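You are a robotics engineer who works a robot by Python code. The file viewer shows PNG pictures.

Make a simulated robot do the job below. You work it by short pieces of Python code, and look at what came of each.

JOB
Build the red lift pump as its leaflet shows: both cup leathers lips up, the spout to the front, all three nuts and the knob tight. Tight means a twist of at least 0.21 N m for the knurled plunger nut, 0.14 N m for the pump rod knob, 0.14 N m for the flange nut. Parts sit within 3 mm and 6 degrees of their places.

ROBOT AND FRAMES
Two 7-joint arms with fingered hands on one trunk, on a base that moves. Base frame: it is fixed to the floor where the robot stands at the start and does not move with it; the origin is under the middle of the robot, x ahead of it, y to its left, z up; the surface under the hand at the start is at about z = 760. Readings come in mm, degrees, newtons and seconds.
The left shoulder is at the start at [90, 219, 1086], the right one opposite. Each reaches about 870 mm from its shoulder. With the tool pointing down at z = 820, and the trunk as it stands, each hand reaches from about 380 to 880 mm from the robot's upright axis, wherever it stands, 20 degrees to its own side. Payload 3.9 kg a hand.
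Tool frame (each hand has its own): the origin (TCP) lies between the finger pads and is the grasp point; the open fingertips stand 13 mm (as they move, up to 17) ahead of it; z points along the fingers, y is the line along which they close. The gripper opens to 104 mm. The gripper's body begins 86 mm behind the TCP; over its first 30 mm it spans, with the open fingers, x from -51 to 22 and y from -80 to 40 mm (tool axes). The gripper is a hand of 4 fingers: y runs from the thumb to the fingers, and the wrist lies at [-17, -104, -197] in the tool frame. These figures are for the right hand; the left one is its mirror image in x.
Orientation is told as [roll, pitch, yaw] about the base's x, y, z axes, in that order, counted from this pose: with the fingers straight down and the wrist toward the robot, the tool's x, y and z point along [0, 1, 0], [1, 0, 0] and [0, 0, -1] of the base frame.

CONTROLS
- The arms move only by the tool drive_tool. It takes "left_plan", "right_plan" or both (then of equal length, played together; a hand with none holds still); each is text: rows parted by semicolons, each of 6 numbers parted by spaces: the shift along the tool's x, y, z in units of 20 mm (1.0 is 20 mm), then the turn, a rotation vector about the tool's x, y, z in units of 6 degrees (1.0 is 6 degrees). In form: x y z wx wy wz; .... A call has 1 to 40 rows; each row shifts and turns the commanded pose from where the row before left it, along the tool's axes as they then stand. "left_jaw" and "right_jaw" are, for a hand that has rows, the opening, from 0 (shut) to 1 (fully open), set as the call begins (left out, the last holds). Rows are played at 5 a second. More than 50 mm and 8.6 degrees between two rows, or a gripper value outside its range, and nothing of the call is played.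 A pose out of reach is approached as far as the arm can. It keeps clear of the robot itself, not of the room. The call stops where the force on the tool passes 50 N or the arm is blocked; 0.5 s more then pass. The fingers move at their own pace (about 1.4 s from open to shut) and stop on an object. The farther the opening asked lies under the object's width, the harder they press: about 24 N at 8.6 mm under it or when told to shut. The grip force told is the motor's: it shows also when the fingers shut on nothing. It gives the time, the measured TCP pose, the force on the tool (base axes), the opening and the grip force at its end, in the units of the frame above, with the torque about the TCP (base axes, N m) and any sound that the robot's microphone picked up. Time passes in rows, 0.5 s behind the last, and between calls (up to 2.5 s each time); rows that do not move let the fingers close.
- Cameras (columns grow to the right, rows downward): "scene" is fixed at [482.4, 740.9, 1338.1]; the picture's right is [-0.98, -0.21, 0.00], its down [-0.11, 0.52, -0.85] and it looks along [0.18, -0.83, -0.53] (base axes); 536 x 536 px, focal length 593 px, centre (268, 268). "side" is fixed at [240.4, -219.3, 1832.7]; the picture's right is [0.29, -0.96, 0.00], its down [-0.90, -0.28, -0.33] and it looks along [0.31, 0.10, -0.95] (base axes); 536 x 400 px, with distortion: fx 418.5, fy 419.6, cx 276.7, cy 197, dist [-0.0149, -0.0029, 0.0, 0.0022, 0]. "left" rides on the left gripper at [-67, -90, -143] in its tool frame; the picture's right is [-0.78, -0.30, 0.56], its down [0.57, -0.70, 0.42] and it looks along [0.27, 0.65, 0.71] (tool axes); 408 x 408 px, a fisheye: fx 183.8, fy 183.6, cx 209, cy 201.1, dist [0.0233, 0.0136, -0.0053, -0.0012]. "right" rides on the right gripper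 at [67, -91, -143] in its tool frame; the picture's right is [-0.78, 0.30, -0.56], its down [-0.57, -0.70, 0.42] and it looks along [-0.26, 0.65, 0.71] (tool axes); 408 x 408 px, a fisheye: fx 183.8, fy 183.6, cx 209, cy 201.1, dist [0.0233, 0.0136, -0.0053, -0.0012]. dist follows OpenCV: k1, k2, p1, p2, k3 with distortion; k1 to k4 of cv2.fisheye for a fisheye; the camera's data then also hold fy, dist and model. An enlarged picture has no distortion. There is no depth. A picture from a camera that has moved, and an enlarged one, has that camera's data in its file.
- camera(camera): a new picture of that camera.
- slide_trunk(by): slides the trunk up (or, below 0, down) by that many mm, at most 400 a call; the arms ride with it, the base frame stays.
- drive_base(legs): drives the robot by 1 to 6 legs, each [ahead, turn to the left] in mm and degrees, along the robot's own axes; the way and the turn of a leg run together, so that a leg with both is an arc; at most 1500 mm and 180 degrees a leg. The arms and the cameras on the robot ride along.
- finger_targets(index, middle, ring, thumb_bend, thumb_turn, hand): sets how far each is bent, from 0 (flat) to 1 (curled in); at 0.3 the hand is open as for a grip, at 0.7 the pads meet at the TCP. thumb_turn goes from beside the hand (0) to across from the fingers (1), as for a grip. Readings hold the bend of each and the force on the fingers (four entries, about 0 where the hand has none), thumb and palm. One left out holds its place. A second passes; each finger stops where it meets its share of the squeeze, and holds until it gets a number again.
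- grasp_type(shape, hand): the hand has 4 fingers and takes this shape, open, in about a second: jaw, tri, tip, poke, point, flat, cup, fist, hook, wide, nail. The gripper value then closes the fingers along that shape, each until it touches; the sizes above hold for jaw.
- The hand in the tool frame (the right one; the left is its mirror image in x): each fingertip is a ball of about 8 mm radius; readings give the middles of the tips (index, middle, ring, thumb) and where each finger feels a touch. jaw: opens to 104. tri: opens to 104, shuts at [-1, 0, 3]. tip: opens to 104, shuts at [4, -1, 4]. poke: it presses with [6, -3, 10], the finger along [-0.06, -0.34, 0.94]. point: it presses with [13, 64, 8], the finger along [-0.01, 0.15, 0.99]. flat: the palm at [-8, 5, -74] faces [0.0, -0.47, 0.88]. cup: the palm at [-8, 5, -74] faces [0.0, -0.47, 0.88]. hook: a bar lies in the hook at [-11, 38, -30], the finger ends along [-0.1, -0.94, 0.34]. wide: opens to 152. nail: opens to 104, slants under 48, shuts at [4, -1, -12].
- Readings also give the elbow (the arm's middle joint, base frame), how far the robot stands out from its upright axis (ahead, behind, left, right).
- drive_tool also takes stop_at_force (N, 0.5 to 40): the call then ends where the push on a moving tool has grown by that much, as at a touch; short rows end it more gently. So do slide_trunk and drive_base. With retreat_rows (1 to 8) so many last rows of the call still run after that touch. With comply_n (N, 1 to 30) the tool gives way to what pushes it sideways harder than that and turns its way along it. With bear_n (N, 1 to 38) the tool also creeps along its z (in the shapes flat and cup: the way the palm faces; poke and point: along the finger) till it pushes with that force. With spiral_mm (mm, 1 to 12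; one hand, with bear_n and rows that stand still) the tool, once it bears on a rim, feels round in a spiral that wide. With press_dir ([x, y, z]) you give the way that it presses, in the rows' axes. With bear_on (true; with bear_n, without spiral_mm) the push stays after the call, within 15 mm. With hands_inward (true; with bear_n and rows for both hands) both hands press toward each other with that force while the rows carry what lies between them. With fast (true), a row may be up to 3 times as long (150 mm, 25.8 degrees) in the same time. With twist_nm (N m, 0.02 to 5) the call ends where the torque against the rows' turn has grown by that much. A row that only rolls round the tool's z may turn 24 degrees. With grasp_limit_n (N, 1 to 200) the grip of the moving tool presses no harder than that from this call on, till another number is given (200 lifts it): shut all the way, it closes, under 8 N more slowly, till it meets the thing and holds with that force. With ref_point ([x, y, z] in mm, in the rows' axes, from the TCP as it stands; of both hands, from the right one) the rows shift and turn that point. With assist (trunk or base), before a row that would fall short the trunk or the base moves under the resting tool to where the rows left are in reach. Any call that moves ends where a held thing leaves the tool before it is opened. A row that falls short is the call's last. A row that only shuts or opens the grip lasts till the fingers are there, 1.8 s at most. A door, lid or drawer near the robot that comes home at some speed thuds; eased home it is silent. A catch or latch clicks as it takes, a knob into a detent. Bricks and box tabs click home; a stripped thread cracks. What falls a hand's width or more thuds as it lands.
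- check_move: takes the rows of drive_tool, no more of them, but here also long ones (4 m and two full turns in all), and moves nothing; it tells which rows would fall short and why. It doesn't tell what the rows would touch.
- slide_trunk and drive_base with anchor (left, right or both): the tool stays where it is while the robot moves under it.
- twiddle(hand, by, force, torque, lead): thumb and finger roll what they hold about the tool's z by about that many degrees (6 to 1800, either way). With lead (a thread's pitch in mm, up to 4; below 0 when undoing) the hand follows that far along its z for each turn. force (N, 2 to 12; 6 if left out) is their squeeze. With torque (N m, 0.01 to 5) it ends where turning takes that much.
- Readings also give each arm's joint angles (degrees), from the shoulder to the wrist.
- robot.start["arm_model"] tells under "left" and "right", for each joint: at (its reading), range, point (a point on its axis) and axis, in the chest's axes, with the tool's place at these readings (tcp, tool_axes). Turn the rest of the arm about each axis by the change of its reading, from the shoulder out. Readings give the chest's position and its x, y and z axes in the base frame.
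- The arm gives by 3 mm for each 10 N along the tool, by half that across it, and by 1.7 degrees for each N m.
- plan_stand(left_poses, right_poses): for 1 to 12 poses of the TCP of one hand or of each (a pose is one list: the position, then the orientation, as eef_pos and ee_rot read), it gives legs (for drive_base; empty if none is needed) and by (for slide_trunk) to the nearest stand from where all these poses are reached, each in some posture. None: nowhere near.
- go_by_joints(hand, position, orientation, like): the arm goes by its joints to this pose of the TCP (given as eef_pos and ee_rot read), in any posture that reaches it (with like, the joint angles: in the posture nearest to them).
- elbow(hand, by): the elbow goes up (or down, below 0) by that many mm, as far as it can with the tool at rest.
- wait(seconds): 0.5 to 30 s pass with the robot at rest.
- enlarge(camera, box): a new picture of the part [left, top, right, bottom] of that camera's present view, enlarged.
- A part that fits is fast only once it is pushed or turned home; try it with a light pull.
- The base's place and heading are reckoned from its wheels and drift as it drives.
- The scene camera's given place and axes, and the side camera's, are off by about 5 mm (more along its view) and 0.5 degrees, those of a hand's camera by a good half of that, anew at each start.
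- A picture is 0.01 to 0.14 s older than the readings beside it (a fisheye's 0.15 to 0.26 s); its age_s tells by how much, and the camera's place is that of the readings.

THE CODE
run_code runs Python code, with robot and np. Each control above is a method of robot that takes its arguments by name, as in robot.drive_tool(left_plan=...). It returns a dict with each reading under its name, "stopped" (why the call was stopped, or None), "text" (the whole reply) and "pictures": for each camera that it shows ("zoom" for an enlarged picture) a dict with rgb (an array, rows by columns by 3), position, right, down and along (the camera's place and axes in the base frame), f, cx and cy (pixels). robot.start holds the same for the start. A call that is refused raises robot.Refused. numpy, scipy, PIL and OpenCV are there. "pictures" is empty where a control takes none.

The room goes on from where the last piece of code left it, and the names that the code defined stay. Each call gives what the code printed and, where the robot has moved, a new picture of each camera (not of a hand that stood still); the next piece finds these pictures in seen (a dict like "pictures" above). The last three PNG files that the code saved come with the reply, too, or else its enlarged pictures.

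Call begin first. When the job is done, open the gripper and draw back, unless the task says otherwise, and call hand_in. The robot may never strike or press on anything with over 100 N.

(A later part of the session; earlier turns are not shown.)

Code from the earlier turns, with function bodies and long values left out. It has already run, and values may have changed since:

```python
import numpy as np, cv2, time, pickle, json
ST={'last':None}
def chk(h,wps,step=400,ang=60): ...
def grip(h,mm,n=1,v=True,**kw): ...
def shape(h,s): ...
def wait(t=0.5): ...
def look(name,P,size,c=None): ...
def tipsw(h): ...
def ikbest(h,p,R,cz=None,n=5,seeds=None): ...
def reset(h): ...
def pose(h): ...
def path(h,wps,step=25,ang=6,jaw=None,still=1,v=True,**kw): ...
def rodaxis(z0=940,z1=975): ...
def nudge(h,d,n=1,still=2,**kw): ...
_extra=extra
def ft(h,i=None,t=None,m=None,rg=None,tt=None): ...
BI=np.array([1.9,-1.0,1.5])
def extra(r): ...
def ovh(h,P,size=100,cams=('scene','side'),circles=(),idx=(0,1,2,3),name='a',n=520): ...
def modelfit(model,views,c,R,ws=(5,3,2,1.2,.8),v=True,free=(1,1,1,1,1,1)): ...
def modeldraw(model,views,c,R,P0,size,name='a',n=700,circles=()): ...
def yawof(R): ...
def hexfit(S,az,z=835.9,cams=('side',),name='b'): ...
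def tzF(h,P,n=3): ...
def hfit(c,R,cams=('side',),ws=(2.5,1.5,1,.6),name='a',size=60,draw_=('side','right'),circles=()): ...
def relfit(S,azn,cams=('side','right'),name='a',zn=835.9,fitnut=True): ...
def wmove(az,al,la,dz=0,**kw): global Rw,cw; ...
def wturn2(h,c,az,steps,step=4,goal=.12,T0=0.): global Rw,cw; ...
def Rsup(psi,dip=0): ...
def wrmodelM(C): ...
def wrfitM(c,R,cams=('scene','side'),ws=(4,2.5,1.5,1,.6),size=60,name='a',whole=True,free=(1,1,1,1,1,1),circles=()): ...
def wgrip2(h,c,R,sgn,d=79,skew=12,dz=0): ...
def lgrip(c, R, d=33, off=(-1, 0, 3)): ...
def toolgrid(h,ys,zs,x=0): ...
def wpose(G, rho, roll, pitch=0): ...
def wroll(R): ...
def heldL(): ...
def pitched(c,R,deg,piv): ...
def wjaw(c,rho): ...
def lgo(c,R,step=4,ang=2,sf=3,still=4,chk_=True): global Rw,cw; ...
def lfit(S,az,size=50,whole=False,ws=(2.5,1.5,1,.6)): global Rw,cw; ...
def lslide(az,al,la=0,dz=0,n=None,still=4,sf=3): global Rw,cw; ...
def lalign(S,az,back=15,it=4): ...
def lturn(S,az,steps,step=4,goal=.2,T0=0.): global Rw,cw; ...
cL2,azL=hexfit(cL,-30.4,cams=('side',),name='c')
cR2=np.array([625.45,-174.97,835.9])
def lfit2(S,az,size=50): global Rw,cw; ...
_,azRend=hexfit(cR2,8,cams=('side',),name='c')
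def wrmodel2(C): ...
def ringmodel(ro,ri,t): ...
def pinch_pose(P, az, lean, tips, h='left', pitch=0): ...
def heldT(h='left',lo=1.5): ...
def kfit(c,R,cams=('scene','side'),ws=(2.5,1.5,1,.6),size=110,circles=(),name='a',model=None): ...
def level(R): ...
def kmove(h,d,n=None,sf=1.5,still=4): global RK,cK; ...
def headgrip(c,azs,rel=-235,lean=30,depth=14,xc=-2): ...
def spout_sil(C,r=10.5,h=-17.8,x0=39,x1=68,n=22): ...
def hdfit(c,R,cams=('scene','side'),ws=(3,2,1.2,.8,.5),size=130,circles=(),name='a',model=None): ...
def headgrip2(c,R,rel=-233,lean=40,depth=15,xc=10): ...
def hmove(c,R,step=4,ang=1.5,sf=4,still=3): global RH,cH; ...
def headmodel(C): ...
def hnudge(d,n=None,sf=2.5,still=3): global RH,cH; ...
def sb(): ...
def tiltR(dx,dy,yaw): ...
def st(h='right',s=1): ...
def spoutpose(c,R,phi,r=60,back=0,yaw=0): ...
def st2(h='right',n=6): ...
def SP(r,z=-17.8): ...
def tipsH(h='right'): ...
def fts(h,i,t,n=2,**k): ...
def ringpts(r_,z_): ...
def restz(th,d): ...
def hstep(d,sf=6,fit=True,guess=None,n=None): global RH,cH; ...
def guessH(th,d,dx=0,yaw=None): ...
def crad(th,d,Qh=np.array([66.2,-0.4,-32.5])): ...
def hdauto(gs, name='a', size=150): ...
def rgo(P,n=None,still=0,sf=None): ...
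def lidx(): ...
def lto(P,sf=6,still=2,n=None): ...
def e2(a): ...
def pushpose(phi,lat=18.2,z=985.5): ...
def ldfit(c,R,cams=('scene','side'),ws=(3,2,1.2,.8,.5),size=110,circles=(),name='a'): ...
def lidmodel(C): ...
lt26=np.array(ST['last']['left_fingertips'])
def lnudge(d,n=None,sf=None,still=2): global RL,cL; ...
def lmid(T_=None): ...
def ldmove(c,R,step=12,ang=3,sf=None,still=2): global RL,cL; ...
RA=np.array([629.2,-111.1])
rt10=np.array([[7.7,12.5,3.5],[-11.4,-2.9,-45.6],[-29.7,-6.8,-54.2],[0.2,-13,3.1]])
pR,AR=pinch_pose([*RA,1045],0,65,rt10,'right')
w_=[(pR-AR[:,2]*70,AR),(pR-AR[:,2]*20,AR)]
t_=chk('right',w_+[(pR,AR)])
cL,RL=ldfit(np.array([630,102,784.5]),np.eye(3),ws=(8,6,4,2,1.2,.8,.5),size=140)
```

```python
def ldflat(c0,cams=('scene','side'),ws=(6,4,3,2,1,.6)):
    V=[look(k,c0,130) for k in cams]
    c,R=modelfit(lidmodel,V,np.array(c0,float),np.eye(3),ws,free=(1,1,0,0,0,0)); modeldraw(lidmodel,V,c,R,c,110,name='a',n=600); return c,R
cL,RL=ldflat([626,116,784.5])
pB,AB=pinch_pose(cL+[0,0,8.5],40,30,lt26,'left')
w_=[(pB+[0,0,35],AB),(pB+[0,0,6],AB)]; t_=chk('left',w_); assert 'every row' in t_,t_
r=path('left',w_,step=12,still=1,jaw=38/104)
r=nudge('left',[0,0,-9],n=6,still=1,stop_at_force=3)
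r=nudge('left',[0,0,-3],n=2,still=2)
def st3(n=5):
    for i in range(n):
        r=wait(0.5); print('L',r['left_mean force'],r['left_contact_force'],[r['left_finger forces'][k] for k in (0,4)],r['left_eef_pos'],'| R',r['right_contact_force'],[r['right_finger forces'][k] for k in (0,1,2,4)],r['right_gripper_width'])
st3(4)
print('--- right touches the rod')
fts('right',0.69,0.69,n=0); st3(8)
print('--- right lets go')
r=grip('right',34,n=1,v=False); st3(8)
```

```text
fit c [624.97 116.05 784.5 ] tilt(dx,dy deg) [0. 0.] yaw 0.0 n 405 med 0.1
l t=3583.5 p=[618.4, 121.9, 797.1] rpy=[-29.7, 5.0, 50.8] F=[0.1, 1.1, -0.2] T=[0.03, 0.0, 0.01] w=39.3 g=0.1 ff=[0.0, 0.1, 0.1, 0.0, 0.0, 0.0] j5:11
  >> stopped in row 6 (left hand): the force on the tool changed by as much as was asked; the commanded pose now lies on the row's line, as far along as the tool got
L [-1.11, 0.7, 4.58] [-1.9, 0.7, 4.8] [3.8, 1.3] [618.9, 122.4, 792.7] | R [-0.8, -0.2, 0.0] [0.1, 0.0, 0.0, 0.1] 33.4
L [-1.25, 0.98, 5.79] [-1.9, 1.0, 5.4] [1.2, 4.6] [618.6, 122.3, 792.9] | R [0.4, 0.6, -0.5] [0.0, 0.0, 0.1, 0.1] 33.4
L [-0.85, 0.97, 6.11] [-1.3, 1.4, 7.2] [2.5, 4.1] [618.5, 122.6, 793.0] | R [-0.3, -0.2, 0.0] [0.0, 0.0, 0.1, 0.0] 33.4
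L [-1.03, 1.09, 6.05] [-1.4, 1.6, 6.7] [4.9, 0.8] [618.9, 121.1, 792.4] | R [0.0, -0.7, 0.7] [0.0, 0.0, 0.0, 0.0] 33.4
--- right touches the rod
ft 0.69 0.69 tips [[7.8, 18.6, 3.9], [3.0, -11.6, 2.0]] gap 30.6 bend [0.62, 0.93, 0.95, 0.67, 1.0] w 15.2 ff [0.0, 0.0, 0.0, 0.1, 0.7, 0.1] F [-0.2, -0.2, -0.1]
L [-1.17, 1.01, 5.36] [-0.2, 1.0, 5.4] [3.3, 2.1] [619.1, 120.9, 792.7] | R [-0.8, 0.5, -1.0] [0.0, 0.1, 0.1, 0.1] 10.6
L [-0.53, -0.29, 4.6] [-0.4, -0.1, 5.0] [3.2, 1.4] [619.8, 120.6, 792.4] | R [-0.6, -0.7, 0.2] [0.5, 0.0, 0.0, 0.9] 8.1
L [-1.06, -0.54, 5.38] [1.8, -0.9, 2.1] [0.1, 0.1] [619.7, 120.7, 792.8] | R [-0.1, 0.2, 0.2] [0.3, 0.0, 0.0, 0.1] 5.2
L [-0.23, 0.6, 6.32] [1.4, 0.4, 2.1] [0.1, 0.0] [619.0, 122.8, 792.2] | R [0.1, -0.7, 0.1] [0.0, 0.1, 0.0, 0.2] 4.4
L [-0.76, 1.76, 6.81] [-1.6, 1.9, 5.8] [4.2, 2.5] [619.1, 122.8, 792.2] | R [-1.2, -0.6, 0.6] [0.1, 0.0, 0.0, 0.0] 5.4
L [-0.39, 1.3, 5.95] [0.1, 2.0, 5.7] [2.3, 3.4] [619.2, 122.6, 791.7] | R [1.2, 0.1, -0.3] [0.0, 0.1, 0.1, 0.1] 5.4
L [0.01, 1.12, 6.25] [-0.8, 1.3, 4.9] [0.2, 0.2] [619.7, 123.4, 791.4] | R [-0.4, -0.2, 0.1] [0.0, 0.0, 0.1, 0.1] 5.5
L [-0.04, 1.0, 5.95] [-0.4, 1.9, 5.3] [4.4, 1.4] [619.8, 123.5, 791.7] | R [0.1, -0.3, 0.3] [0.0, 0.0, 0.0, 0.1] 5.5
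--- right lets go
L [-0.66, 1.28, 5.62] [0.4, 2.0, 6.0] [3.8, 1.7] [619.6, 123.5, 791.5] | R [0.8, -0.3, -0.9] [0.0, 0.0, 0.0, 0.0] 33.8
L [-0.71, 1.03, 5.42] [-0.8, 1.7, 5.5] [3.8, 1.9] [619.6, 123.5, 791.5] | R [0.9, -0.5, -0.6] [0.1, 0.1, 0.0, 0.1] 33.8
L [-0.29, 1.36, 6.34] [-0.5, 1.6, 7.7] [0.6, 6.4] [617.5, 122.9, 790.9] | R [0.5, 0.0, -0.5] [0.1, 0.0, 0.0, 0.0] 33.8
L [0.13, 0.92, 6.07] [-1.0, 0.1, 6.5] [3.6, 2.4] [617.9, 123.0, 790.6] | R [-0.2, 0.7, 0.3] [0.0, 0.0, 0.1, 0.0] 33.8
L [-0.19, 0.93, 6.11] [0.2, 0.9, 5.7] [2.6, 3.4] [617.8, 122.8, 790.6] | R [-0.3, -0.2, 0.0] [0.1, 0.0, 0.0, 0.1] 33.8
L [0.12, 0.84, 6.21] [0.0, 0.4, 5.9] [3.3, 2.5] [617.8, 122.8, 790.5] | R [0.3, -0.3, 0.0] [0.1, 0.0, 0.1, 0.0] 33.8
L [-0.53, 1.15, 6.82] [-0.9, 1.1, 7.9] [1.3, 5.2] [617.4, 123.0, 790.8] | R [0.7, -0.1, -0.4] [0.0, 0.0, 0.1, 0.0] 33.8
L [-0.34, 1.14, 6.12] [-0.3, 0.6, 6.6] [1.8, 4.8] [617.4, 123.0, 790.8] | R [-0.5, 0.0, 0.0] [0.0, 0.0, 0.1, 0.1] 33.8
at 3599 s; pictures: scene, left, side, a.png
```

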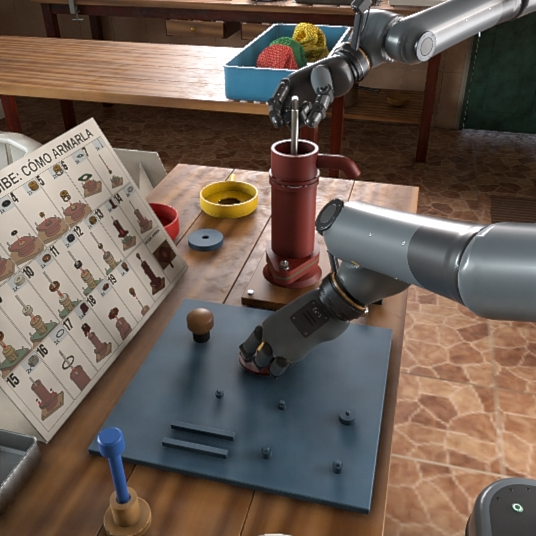

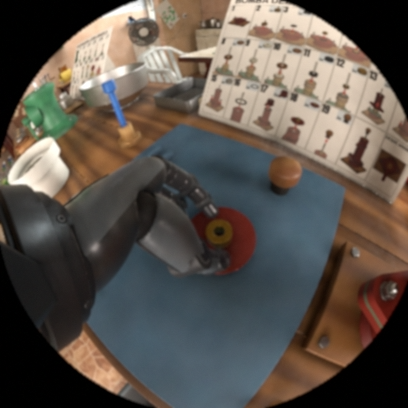

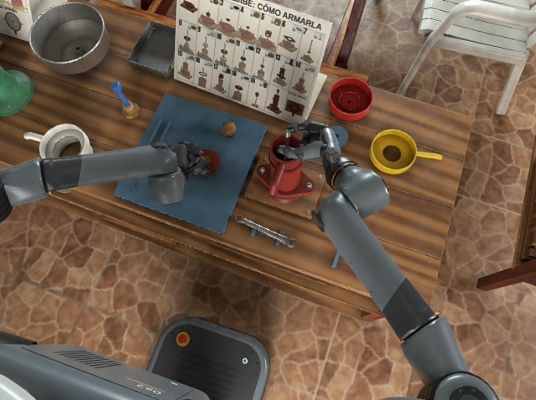

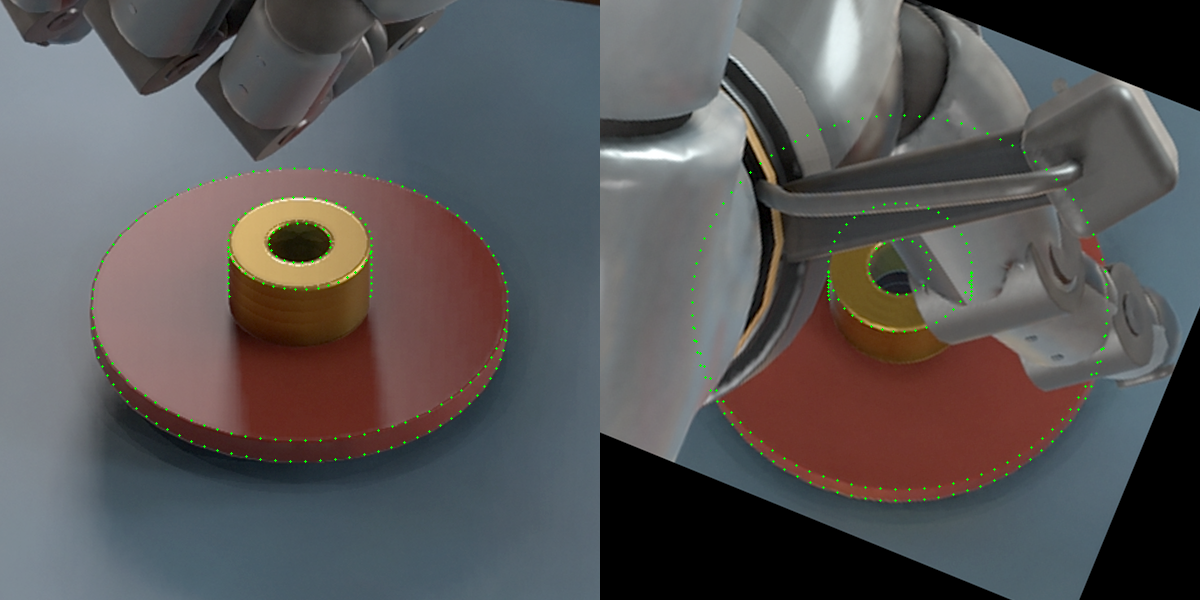

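```python
r=nudge('left',[0,0,12],n=2,still=1)
keys=list(globals().keys()); i0=keys.index('washfit')
for k in keys[i0:]:
    v=globals()[k]
    if isinstance(v,(float,int,np.floating)) or (isinstance(v,np.ndarray) and v.size<=3): print(k,np.round(v,1),end='; ')
    elif isinstance(v,np.ndarray) and v.shape==(3,3): print(k,'yaw',round(yawof(v),1),end='; ')
```

```text
RVr yaw 90.0; RW yaw -81.3; offw [ 3.8 -2.  -7.4]; StR [ 625.8 -175.1  841.3]; X [ 626.1 -174.9  849.9]; RN yaw 115.0; Pn1 [626.6 -21.6 855.8]; yw 12.9; Rn_ yaw -152.2; NTILT 18; zN 833.6; nrm 19.5; zt_ 836.2; RN2 yaw 174.0; pS [ 565.6 -101.9 1011.1]; RS yaw 90.1; RVt yaw 90.0; Xp [ 625.6 -175.1  849.9]; zR 833.6; ye -27.7; WC [ 490. -125.  785.]; Wring [487.6 -23.4 782. ]; W13 [ 484.  -142.   779.8]; Wj1 [ 495.6 -181.5  779.3]; Wj2 [ 480.9 -184.8  780. ]; Wg [486.2 -71.3 779.6]; Wb1 [509.9 -67.2 775.9]; Wb2 [ 506.9 -136.8  776. ]; Vroot [ 483.7 -166.5  780.3]; ja [ 491.1 -168.   780.3]; jb [ 494.7 -181.   780.3]; jc [ 478.  -171.4  780.3]; jd [ 481.2 -184.5  780.3]; jdir [ 0.3 -1.   0. ]; jn [ 1.   0.3 -0. ]; hd_ [-0. -1.  0.]; WN [ 485.6 -174.   780.3]; WG [ 485.2 -103.4  777.4]; ph 190; WT -20; PW0 [ 485.6 -174.   777.6]; PR [ 625.8 -175.1  833. ]; PL [631.1 -47.5 833. ]; RG yaw 67.9; RWr yaw -75.3; HC [-2.3  0.1 14.6]; ringL [-145.1   40.2    1.7]; hL [ 1.  -0.3  0. ]; nL [ 0.3  1.  -0. ]; cw [ 484.9 -174.7  775.7]; cR [ 625.6 -175.   835.9]; azR 23.0; d_ [ 0.5 -0.6  0.7]; azh 10; azn 11.9; ZW 837.3; Xr [ 539.7 -312.8  776.6]; X13 [ 594.3 -215.2  816.6]; Xg [ 562.5 -272.5  792. ]; hv [0.5 0.8 0.3]; roll 30; n0 [-0.9  0.5  0. ]; GL [-70.3  18.1  -2.6]; zg [ 0.7 -0.1 -0.7]; G_ [518.2 -74.3 865.8]; CAMR [  67.  -91. -143.]; CAML [ -67.  -90. -143.]; C_ [ 585.1 -110.5  972.6]; side 180; rho 215; MY [ 1. -1.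  1.]; ringM [-145.1  -40.2    1.7]; hM [1.  0.3 0. ]; GM [-70.3 -18.1  -2.6]; Rg2 [ 539.3 -343.3  774. ]; J2 [ 624.2 -222.6  772. ]; c0_ [ 622.7 -222.1  771.6]; R0w yaw 38.8; Rg_ yaw -136.7; dyaw -30; pl [ 532.9 -275.7  810.3]; Al yaw -160.9; az_ -30; c1 [ 612.6 -306.1  838.1]; ct [ 485.3 -173.8  788.4]; Rtg yaw -84.3; Gl [ 534.8 -279.5  810.4]; cL [625.  116.1 784.5]; azL -28.8; cL2 [630.8 -47.5 835.9]; cR2 [ 625.4 -175.   835.9]; azRend 7.9; Gp [490. -55. 815.]; cW [ 484.6 -173.5  780.4]; cK [ 627.4 -110.7  960.4]; RK yaw -0.0; r0 31; cH [ 627.9 -110.6 1005.4]; pK [663.4 278.9 781.4]; RKh yaw -175.1; CY2 [ 628.2 -111.9  957.3]; azs 177.7; RHh yaw 95.8; azH 192.5; c0 [ 634. -118. 1008.]; phi 60; AS yaw 5.3; pP [ 638.7 -177.   950.4]; AP yaw 85.5; y_ -92; A_ yaw -36.0; Qh [ 68.   0. -33.]; pC [ 635.8 -165.4  945.5]; AC yaw 84.0; now [ 638.2 -163.1  955.3]; ln 86; pL [ 625.5 -105.8 1014.4]; AL yaw 101.6; pF [625.8 -83.8 979.5]; AF yaw 107.6; C2 [ 628.3 -111.7]; RL yaw 0.0; AB yaw 143.9; RA [ 629.2 -111.1]; pR [ 626.4 -114.7 1041.4]; AR yaw 55.0;
at 3600 s; pictures: scene, left, side
```

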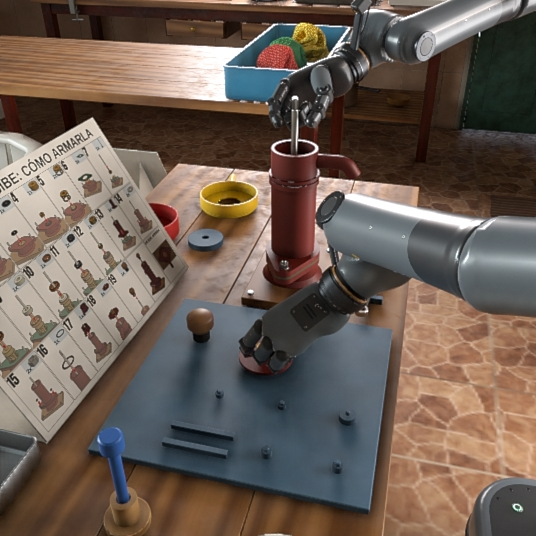

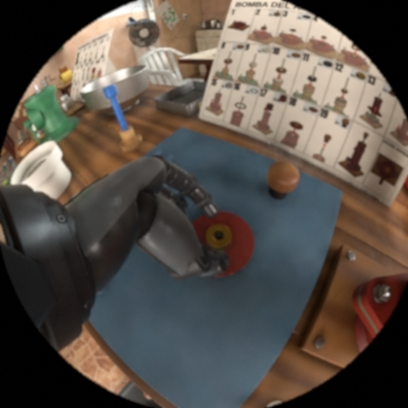

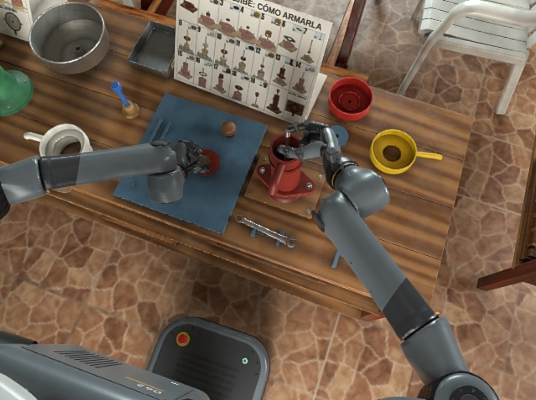

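```python
print(hexfit(cL2,azL,name='a')); print(hexfit(cR2,azRend,name='b'))
```

```text
fit c [630.75 -47.47 835.9 ] tilt(dx,dy deg) [0. 0.] yaw -26.83 n 72 med 0.17
(array([630.75, -47.47, 835.9 ]), np.float64(-26.82787201121692))
fit c [ 625.44 -174.74  835.9 ] tilt(dx,dy deg) [0. 0.] yaw 5.2 n 72 med 0.18
(array([ 625.44, -174.74,  835.9 ]), np.float64(5.201652288459463))
at 3600 s; pictures: a.png, b.png
```

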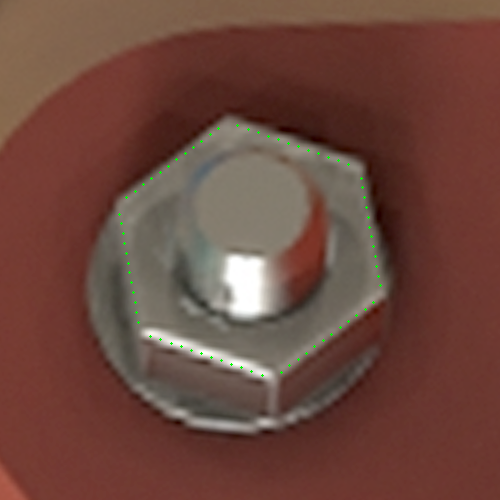

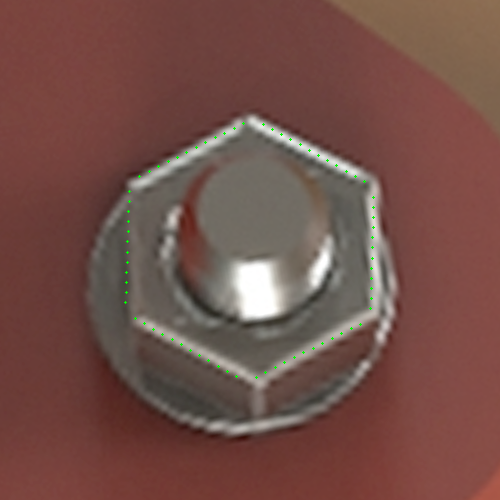

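```python
r=nudge('left',[0,0,22],n=2,still=1,jaw=35/104)
cL,RL=ldflat([625,116,784.5])
def lidgrip(F=16):
    reset('left'); m=lmid()
    r=nudge('left',np.r_[(cL-m)[:2],cL[2]+14-m[2]],n=3,still=2,jaw=35/104); m=lmid(); print(m-cL)
    r=nudge('left',np.r_[(cL-m)[:2]*0.6,-7],n=6,still=1,stop_at_force=2.5); r=nudge('left',[0,0,-0.8],n=1,still=1); print(lmid()-cL,r['left_finger forces'])
    r=grip('left',0,n=6,grasp_limit_n=F); print(lmid()-cL)
lidgrip(16); st3(1)
r=ft('left',rg=0.95); print(r['left_shape'],r['left_bend'],r['left_finger forces']); st3(3)
```

```text
fit c [625.73 115.6  784.5 ] tilt(dx,dy deg) [0. 0.] yaw 0.0 n 366 med 0.11
[-0.26 -1.13 14.72]
  >> stopped in row 7 (left hand): the force on the tool changed by as much as was asked; the commanded pose now lies on the row's line, as far along as the tool got
[2.06 1.19 7.41] [1.7, 0.0, 0.1, 0.0, 0.1, 0.1]
l t=3605.7 p=[622.7, 120.1, 792.7] rpy=[-29.6, 5.0, 51.2] F=[0.0, -1.1, 3.5] T=[-0.13, 0.1, 0.05] w=20.3 g=15.3 ff=[14.5, 0.0, 0.0, 0.0, 19.6, 0.0] j5:10
   tips=[[-7.5, 14.6, 3.6], [10.3, -2.7, -52.5], [30.2, -7.4, -59.9], [-0.2, -20.5, 2.8]] bend=[0.65, 0.97, 0.99, 0.61, 1.0]
[ 2.46 -1.02  8.92]
L [0.67, -0.53, 3.55] [1.2, -0.6, 2.7] [14.6, 19.4] [622.7, 120.0, 792.7] | R [-0.5, -0.2, 0.2] [0.0, 0.0, 0.0, 0.1] 33.8
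fingers [0.65, 1.0, 0.99, 0.61, 1.0] [13.2, 0.0, 0.0, 0.0, 18.4, 0.0]
L [1.23, 0.29, 3.2] [1.4, 0.3, 2.7] [13.1, 18.3] [622.8, 120.5, 792.6] | R [0.3, 0.3, 0.3] [0.1, 0.0, 0.0, 0.0] 33.8
L [1.49, -0.08, 2.95] [1.2, 0.3, 3.6] [13.2, 18.4] [622.8, 120.5, 792.6] | R [0.7, -0.3, -0.8] [0.0, 0.0, 0.0, 0.0] 33.8
L [1.52, 0.37, 2.92] [1.1, 0.3, 3.0] [13.3, 18.5] [622.8, 120.5, 792.6] | R [-0.7, 0.4, -0.1] [0.0, 0.0, 0.0, 0.1] 33.8
at 3609 s; pictures: scene, left, side, a.png
```

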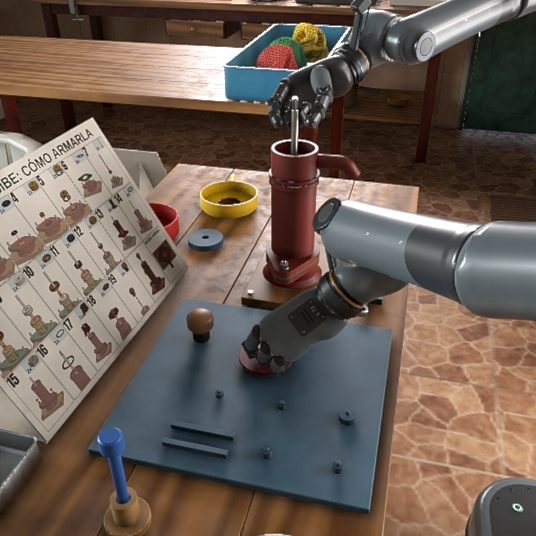

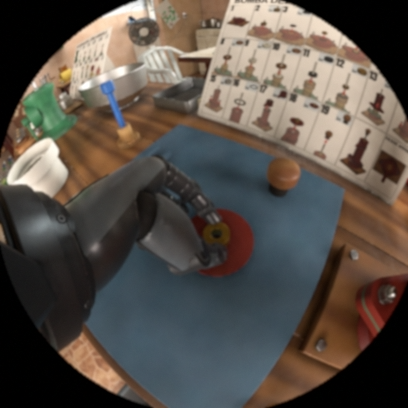

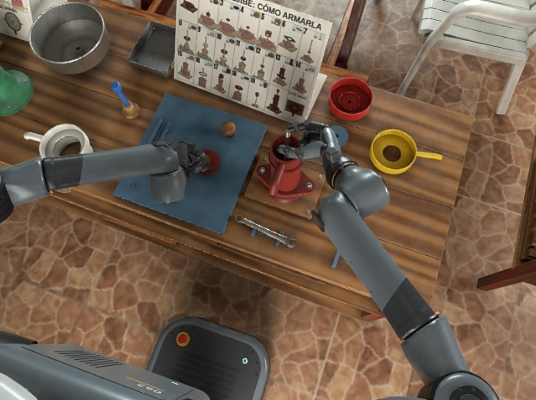

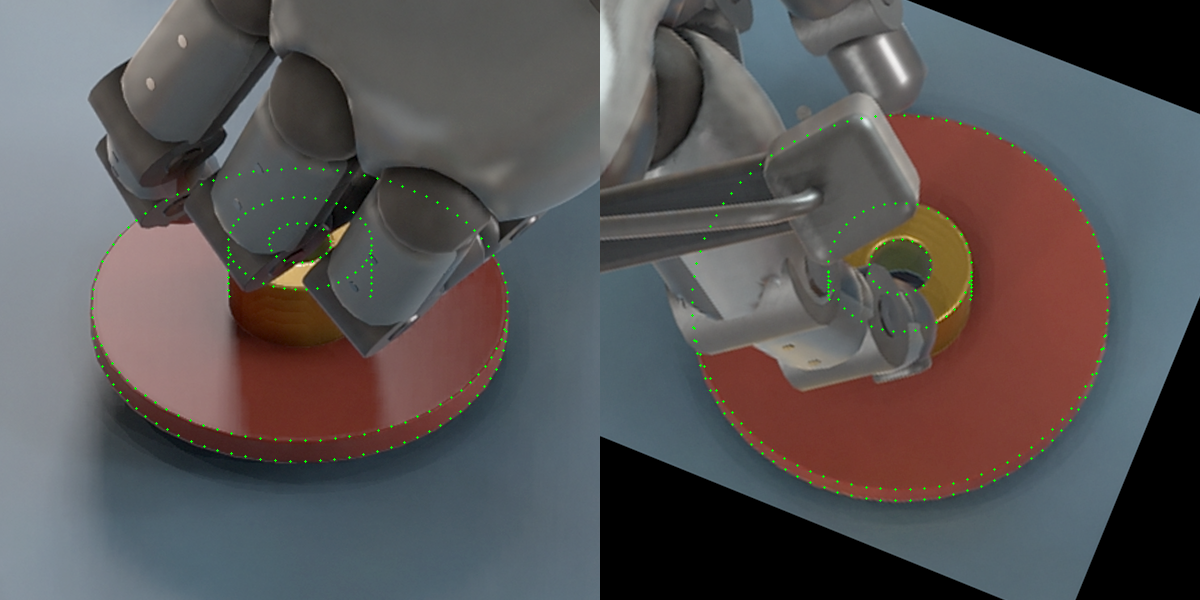

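```python
r=nudge('left',[0,0,6],n=3,still=2); st3(2)
print('--- right touches the rod')
fts('right',0.70,0.70,n=0)
for i in range(8):
    r=wait(0.5); print(r['clock'],'L',r['left_mean force'],[r['left_finger forces'][k] for k in (0,4)],r['left_gripper_width'],'| R',[r['right_finger forces'][k] for k in (0,4)],r['right_gripper_width'],r['stopped'])
r=grip('right',34,n=1,v=False); st3(2)
cL,RL=ldfit(cL,RL,ws=(6,4,2,1.2,.8,.5)); print(lmid()-cL)
```

```text
L [0.13, -0.33, -3.21] [-0.6, -0.1, -3.0] [12.4, 12.6] [622.7, 120.8, 795.7] | R [0.1, 0.5, 0.4] [0.1, 0.0, 0.1, 0.0] 33.8
L [-0.37, -0.3, -3.2] [-0.5, -0.7, -3.3] [12.4, 12.6] [622.7, 120.7, 795.7] | R [-0.9, 0.5, -0.2] [0.1, 0.0, 0.0, 0.0] 33.8
--- right touches the rod
  >> stops so far: 3, the hardest at 79 N | stopped (left hand): the force on the tool passed its limit at 71 N (the readings are from after the stop); the commanded pose is now the measured one
ft 0.7 0.7 tips [[7.3, 16.1, 3.5], [3.5, -9.5, 3.0]] gap 25.9 bend [0.63, 0.93, 0.95, 0.7, 1.0] w 11.8 ff [0.0, 0.0, 0.0, 0.1, 0.9, 0.0] F [0.2, -0.7, 1.1]
  >> stops so far: 3, the hardest at 79 N
3612.8 L [-0.72, -0.18, 5.48] [0.0, 11.2] 0.3 | R [0.0, 0.2] 8.8 None
  >> stops so far: 3, the hardest at 79 N
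3613.3 L [-0.19, -0.24, 4.94] [0.0, 7.9] 0.3 | R [0.6, 0.8] 5.4 None
  >> stops so far: 3, the hardest at 79 N
3613.8 L [-0.46, -0.74, 3.8] [0.0, 8.7] 0.3 | R [1.0, 0.9] 4.8 None
  >> stops so far: 3, the hardest at 79 N
3614.3 L [-1.3, -0.35, 4.32] [0.0, 8.8] 0.3 | R [1.7, 0.9] 4.3 None
  >> stops so far: 3, the hardest at 79 N
3614.9 L [-0.36, -0.17, 5.22] [0.1, 10.0] 0.3 | R [0.0, 0.3] 3.8 None
  >> stops so far: 3, the hardest at 79 N
3615.4 L [-0.88, -0.24, 4.88] [0.1, 10.1] 0.3 | R [0.5, 1.1] 2.8 None
  >> stops so far: 3, the hardest at 79 N
3616.1 L [-0.57, -0.23, 4.69] [0.1, 0.0] 0.3 | R [0.8, 0.1] 5.3 None
  >> stops so far: 3, the hardest at 79 N
3616.6 L [0.56, -0.9, 4.55] [0.0, 0.0] 0.3 | R [0.4, 0.9] 3.4 None
  >> stops so far: 3, the hardest at 79 N
  >> stops so far: 3, the hardest at 79 N
L [0.7, -0.54, -0.18] [-1.2, 0.7, 0.5] [0.0, 0.0] [624.0, 120.9, 799.9] | R [0.0, -0.7, -0.6] [0.0, 0.0, 0.1, 0.0] 33.2
  >> stops so far: 3, the hardest at 79 N
L [-0.31, 0.52, -0.14] [-0.4, 0.1, 0.0] [0.1, 0.1] [623.9, 120.8, 799.8] | R [0.9, -0.3, -1.0] [0.0, 0.0, 0.0, 0.0] 33.2
fit c [627.28 118.12 785.58] tilt(dx,dy deg) [ 0.57 -8.41] yaw 0.08 n 236 med 0.08
[ 2.09 -2.85 14.97]
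at 3619 s; hardest force stop 71 N; pictures: scene, left, side, a.png
```

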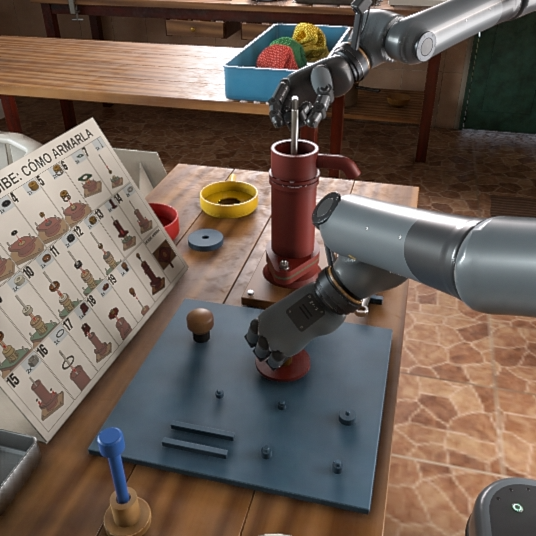

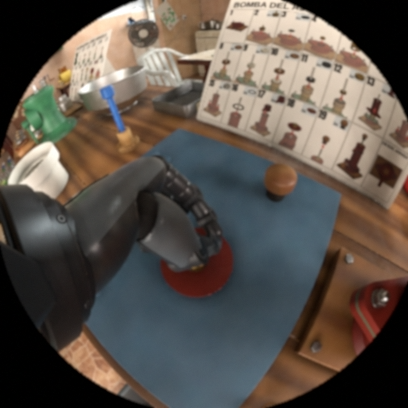

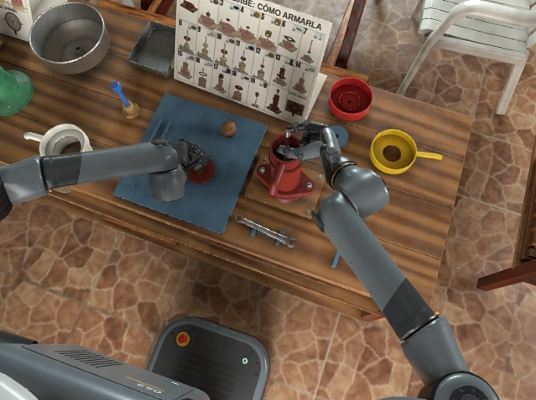

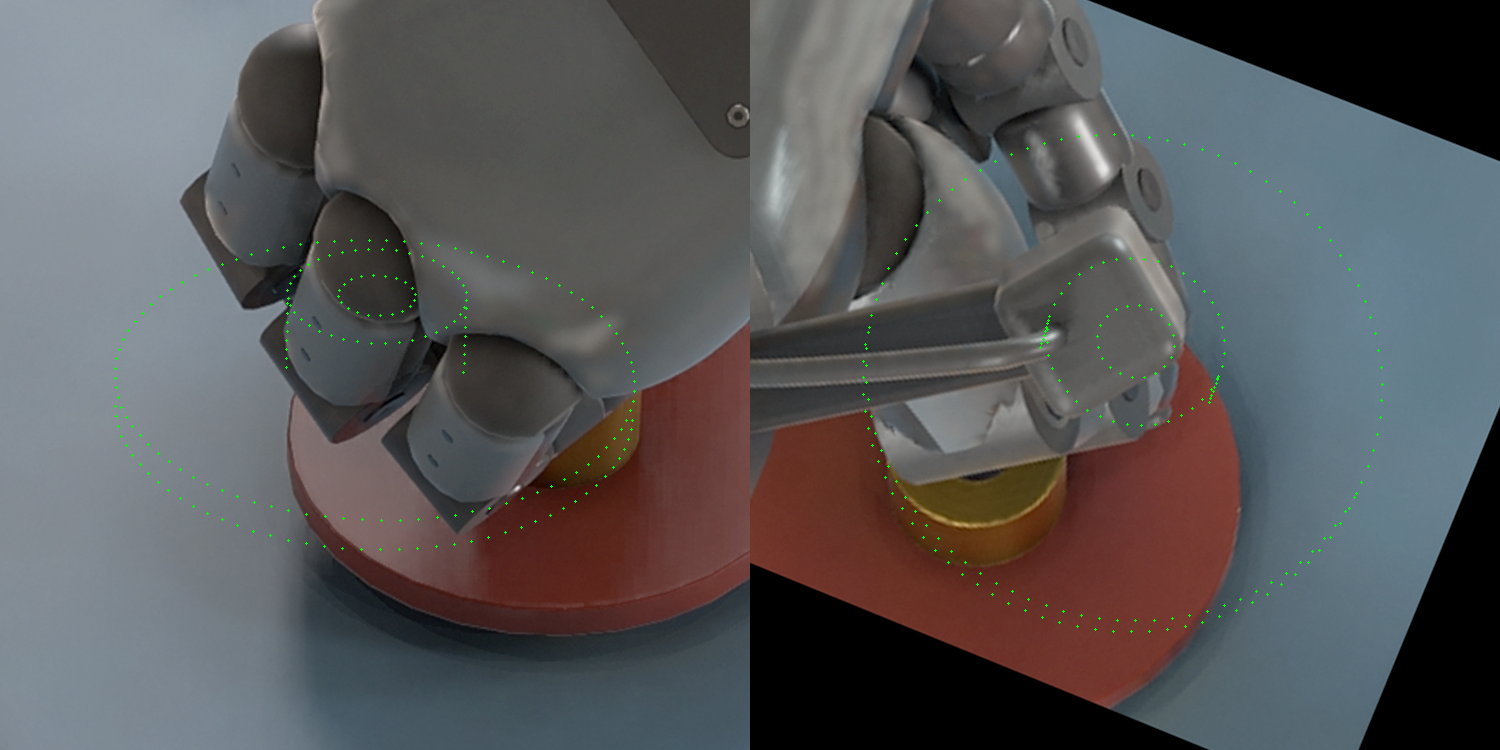

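```python
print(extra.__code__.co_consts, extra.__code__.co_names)
reset('left'); r=nudge('left',[0,0,20],n=3,still=0); shape('left','tip'); r=grip('left',40,n=2,grasp_limit_n=14); r=nudge('left',[0,0,25],n=2,still=2)
reset('right'); p,A=pose('right'); w_=[(p-A[:,2]*90,A)]; t_=chk('right',w_); assert 'every row' in t_; r=path('right',w_,step=20,still=1)
cL,RL=ldflat([600,124,784.5],ws=(10,8,6,4,3,2,1,.6))
```

```text
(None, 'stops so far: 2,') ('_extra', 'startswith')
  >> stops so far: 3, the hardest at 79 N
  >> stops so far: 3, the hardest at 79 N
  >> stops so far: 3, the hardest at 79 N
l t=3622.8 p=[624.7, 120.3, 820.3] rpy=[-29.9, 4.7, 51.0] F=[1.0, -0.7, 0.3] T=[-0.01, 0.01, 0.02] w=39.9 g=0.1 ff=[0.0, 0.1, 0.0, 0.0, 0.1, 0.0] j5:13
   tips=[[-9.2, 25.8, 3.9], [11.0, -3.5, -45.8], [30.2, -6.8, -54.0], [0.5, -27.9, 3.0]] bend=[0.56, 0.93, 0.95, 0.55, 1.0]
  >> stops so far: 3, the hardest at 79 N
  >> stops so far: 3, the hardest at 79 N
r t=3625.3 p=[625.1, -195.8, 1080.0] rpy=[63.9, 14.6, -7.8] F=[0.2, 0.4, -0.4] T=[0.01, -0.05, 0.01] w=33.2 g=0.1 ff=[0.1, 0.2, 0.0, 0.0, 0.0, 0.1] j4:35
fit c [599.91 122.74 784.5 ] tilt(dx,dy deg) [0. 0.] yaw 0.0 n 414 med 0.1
at 3625 s; pictures: scene, right, left, side, a.png
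```

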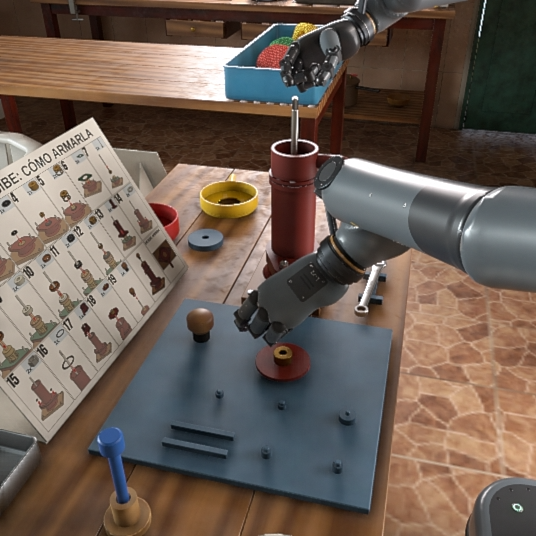

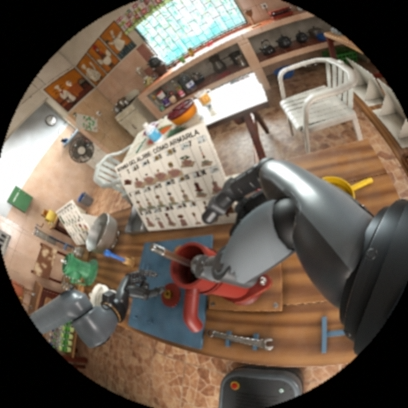

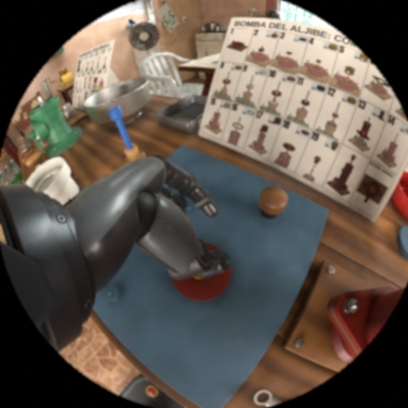

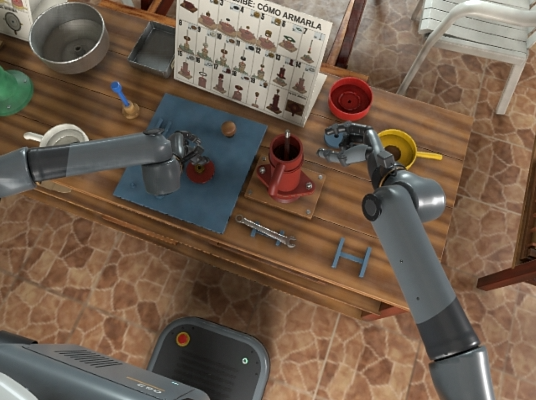

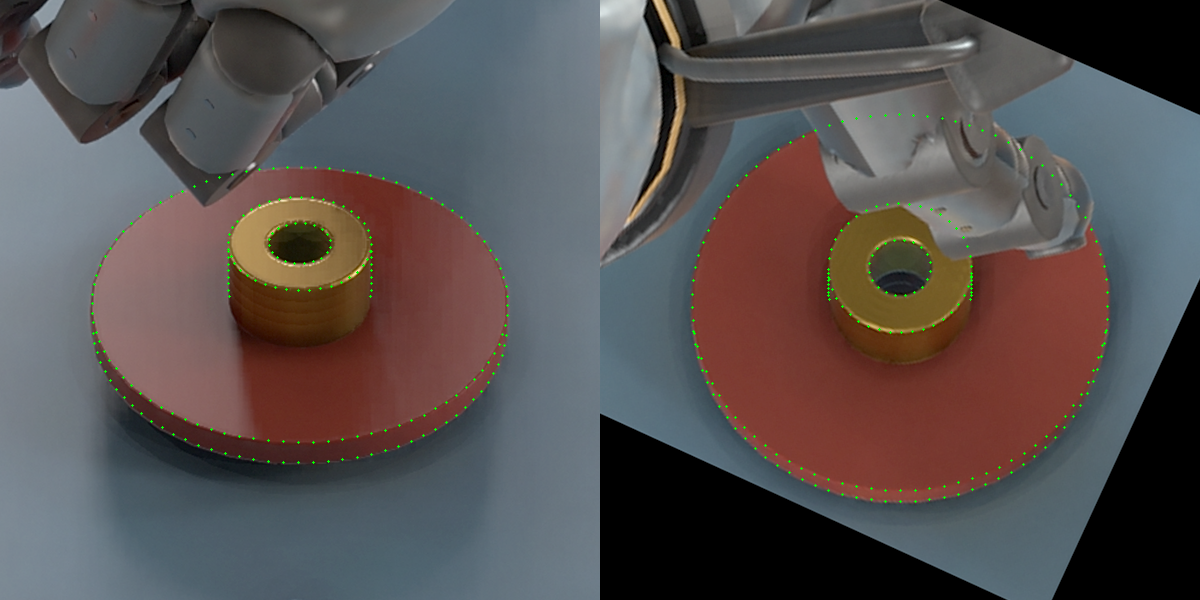

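```python
def extra(*a,**k): return [l for l in _extra(*a,**k) if not l.startswith('stops so far: 3,')]
shape('right','tip'); r=grip('right',30,n=2,grasp_limit_n=8)
r=ft('right',m=0.1,rg=0.1); r=wait(1.5); r=wait(0.5); rf=np.array(r['right_fingertips']); print(rf,r['right_bend'],r['right_shape'])
for az in (0,-10,-20):
    for z in (1075,1010):
        p_,A_=pinch_pose([628.2,-95,z],az,90,rf,'right')
        o=ikbest('right',p_,A_,seeds=[ST['last']['right_joint angles']])
        print(az,z,(p_+A_@[-17,-104,-197]).round(0),[(round(m),np.round(q).astype(int).tolist(),np.round(el).astype(int).tolist()) for m,q,el in o[:1]],[(p_+BI+A_@t).round(0).tolist() for t in rf[1:3]])
pK_,AK=pinch_pose([612,-205,1085],-10,90,rf,'right')
w_=[(pK_,AK)]; t_=chk('right',w_); assert 'every row' in t_,t_
r=path('right',w_,step=15,ang=4,still=2)
ovh('right',[612,-215,1080],size=150,cams=('scene','side','right'),n=640,name='b')
```

```text
r t=3628.5 p=[625.0, -195.9, 1080.0] rpy=[63.9, 14.6, -7.7] F=[0.2, 0.1, -0.9] T=[-0.01, 0.04, -0.01] w=31.3 g=0.0 ff=[0.1, 0.0, 0.1, 0.0, 0.0, 0.0] j4:35
   tips=[[9.9, 20.7, 3.7], [-11.5, -4.3, -45.8], [-29.9, -6.8, -54.0], [0.2, -23.8, 3.9]] bend=[0.6, 0.93, 0.95, 0.58, 1.0]
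[[  9.9  20.7   3.7]
 [-11.6  11.8 -19. ]
 [-29.8   4.7 -26.3]
 [  0.2 -23.8   3.9]] [0.6, 0.76, 0.79, 0.59, 1.0] fingers
0 1075 [ 522. -295. 1074.] [(37, [23, 52, -23, 107, 104, -27, 56], [199, -435, 1060])] [[638.0, -118.0, 1056.0], [627.0, -125.0, 1040.0]]
0 1010 [ 522. -295. 1009.] [(44, [18, 42, -19, 100, 103, -33, 44], [186, -401, 1014])] [[638.0, -118.0, 991.0], [627.0, -125.0, 975.0]]
-10 1075 [ 489. -274. 1074.] [(28, [62, 78, -79, 116, 118, 15, 67], [238, -469, 1226])] [[634.0, -119.0, 1056.0], [622.0, -124.0, 1040.0]]
-10 1010 [ 489. -274. 1009.] [(34, [42, 69, -63, 110, 105, 11, 67], [226, -464, 1147])] [[634.0, -119.0, 991.0], [622.0, -124.0, 975.0]]
-20 1075 [ 460. -248. 1074.] [(22, [81, 77, -99, 120, 142, 30, 52], [256, -452, 1273])] [[629.0, -120.0, 1056.0], [617.0, -123.0, 1040.0]]
-20 1010 [ 460. -248. 1009.] [(30, [64, 72, -88, 114, 133, 30, 51], [259, -454, 1211])] [[629.0, -120.0, 991.0], [617.0, -123.0, 975.0]]
r t=3634.0 p=[610.9, -208.3, 1077.2] rpy=[90.2, 12.4, -9.5] F=[-0.7, -0.1, 0.3] T=[-0.03, 0.02, -0.04] w=31.3 g=0.0 ff=[0.1, 0.0, 0.0, 0.0, 0.0, 0.1] j5:22
at 3634 s; pictures: scene, right, side, b.png
```

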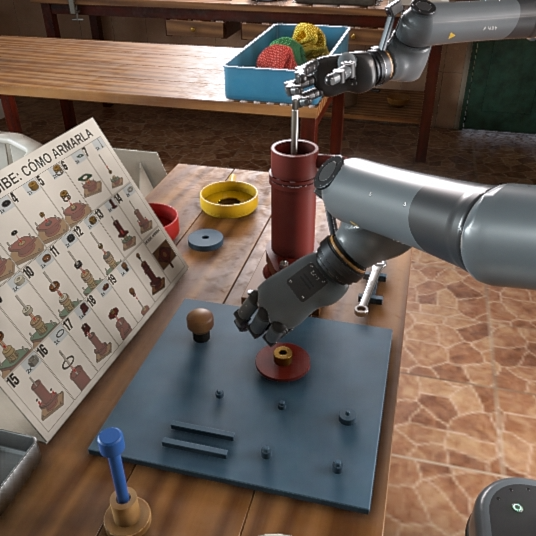

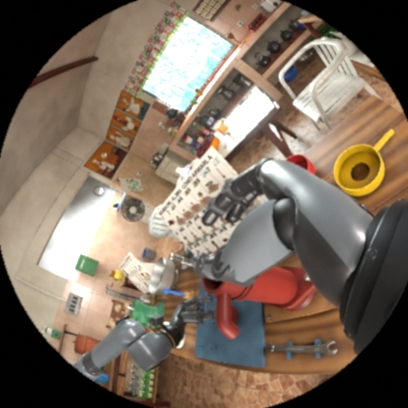

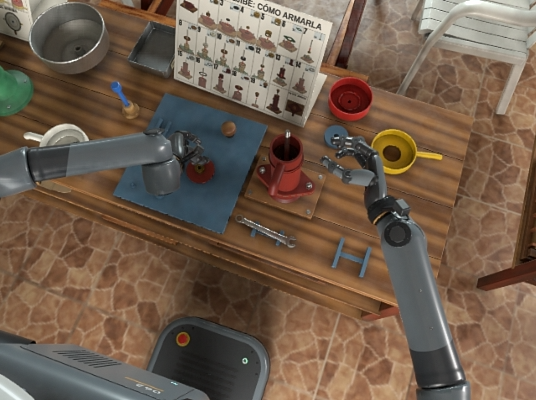

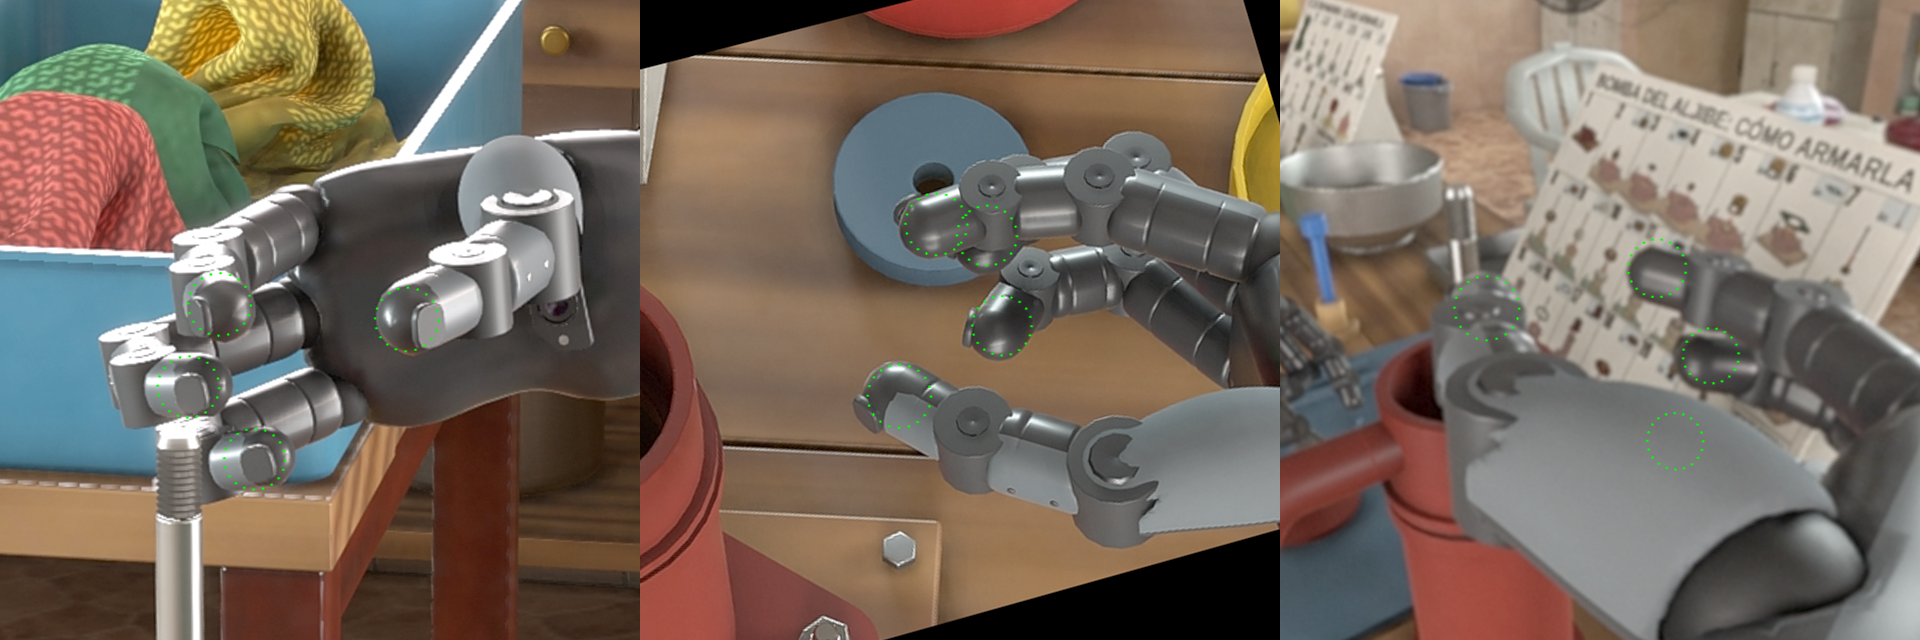

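```python
print(ST['last']['right_bend'])
r=shape('right','wide'); r=wait(0.5); print(r['right_bend'],r['right_fingertips'])
for k in range(3):
    r=ft('right',i=0.6,t=0.58,m=0.1,rg=0.1,tt=1.0); print(r['right_bend'],r['right_fingertips'])
r=wait(1); print(r['right_bend'],r['right_fingertips'])
ovh('right',[622,-215,1080],size=170,cams=('scene','side','right'),n=640,name='b')
```

```text
[0.6, 0.52, 0.62, 0.58, 1.0]
[0.14, 0.16, 0.12, 0.0, 0.96] [[14.8, 82.1, -13.7], [-10.6, 84.1, -12.5], [-37.2, 83.6, -17.7], [-0.4, -83.6, -13.7]]
[0.24, 0.18, 0.15, 0.09, 1.0] [[14.3, 71.0, -7.1], [-10.7, 81.3, -7.4], [-36.8, 79.6, -11.6], [-5.1, -56.8, 0.3]]
[0.34, 0.18, 0.11, 0.35, 1.0] [[11.9, 57.0, -0.4], [-11.2, 79.1, -2.7], [-36.8, 85.4, -12.3], [-3.6, -47.5, 4.3]]
[0.42, 0.15, 0.1, 0.35, 1.0] [[11.2, 45.9, 3.3], [-10.8, 84.9, -4.8], [-37.1, 85.8, -13.5], [-4.1, -51.6, 3.5]]
[0.5, 0.12, 0.1, 0.35, 1.0] [[9.9, 34.6, 4.4], [-10.4, 89.4, -6.5], [-37.1, 85.8, -13.5], [-4.2, -50.1, 2.5]]
at 3640 s; pictures: scene, right, side, b.png
```

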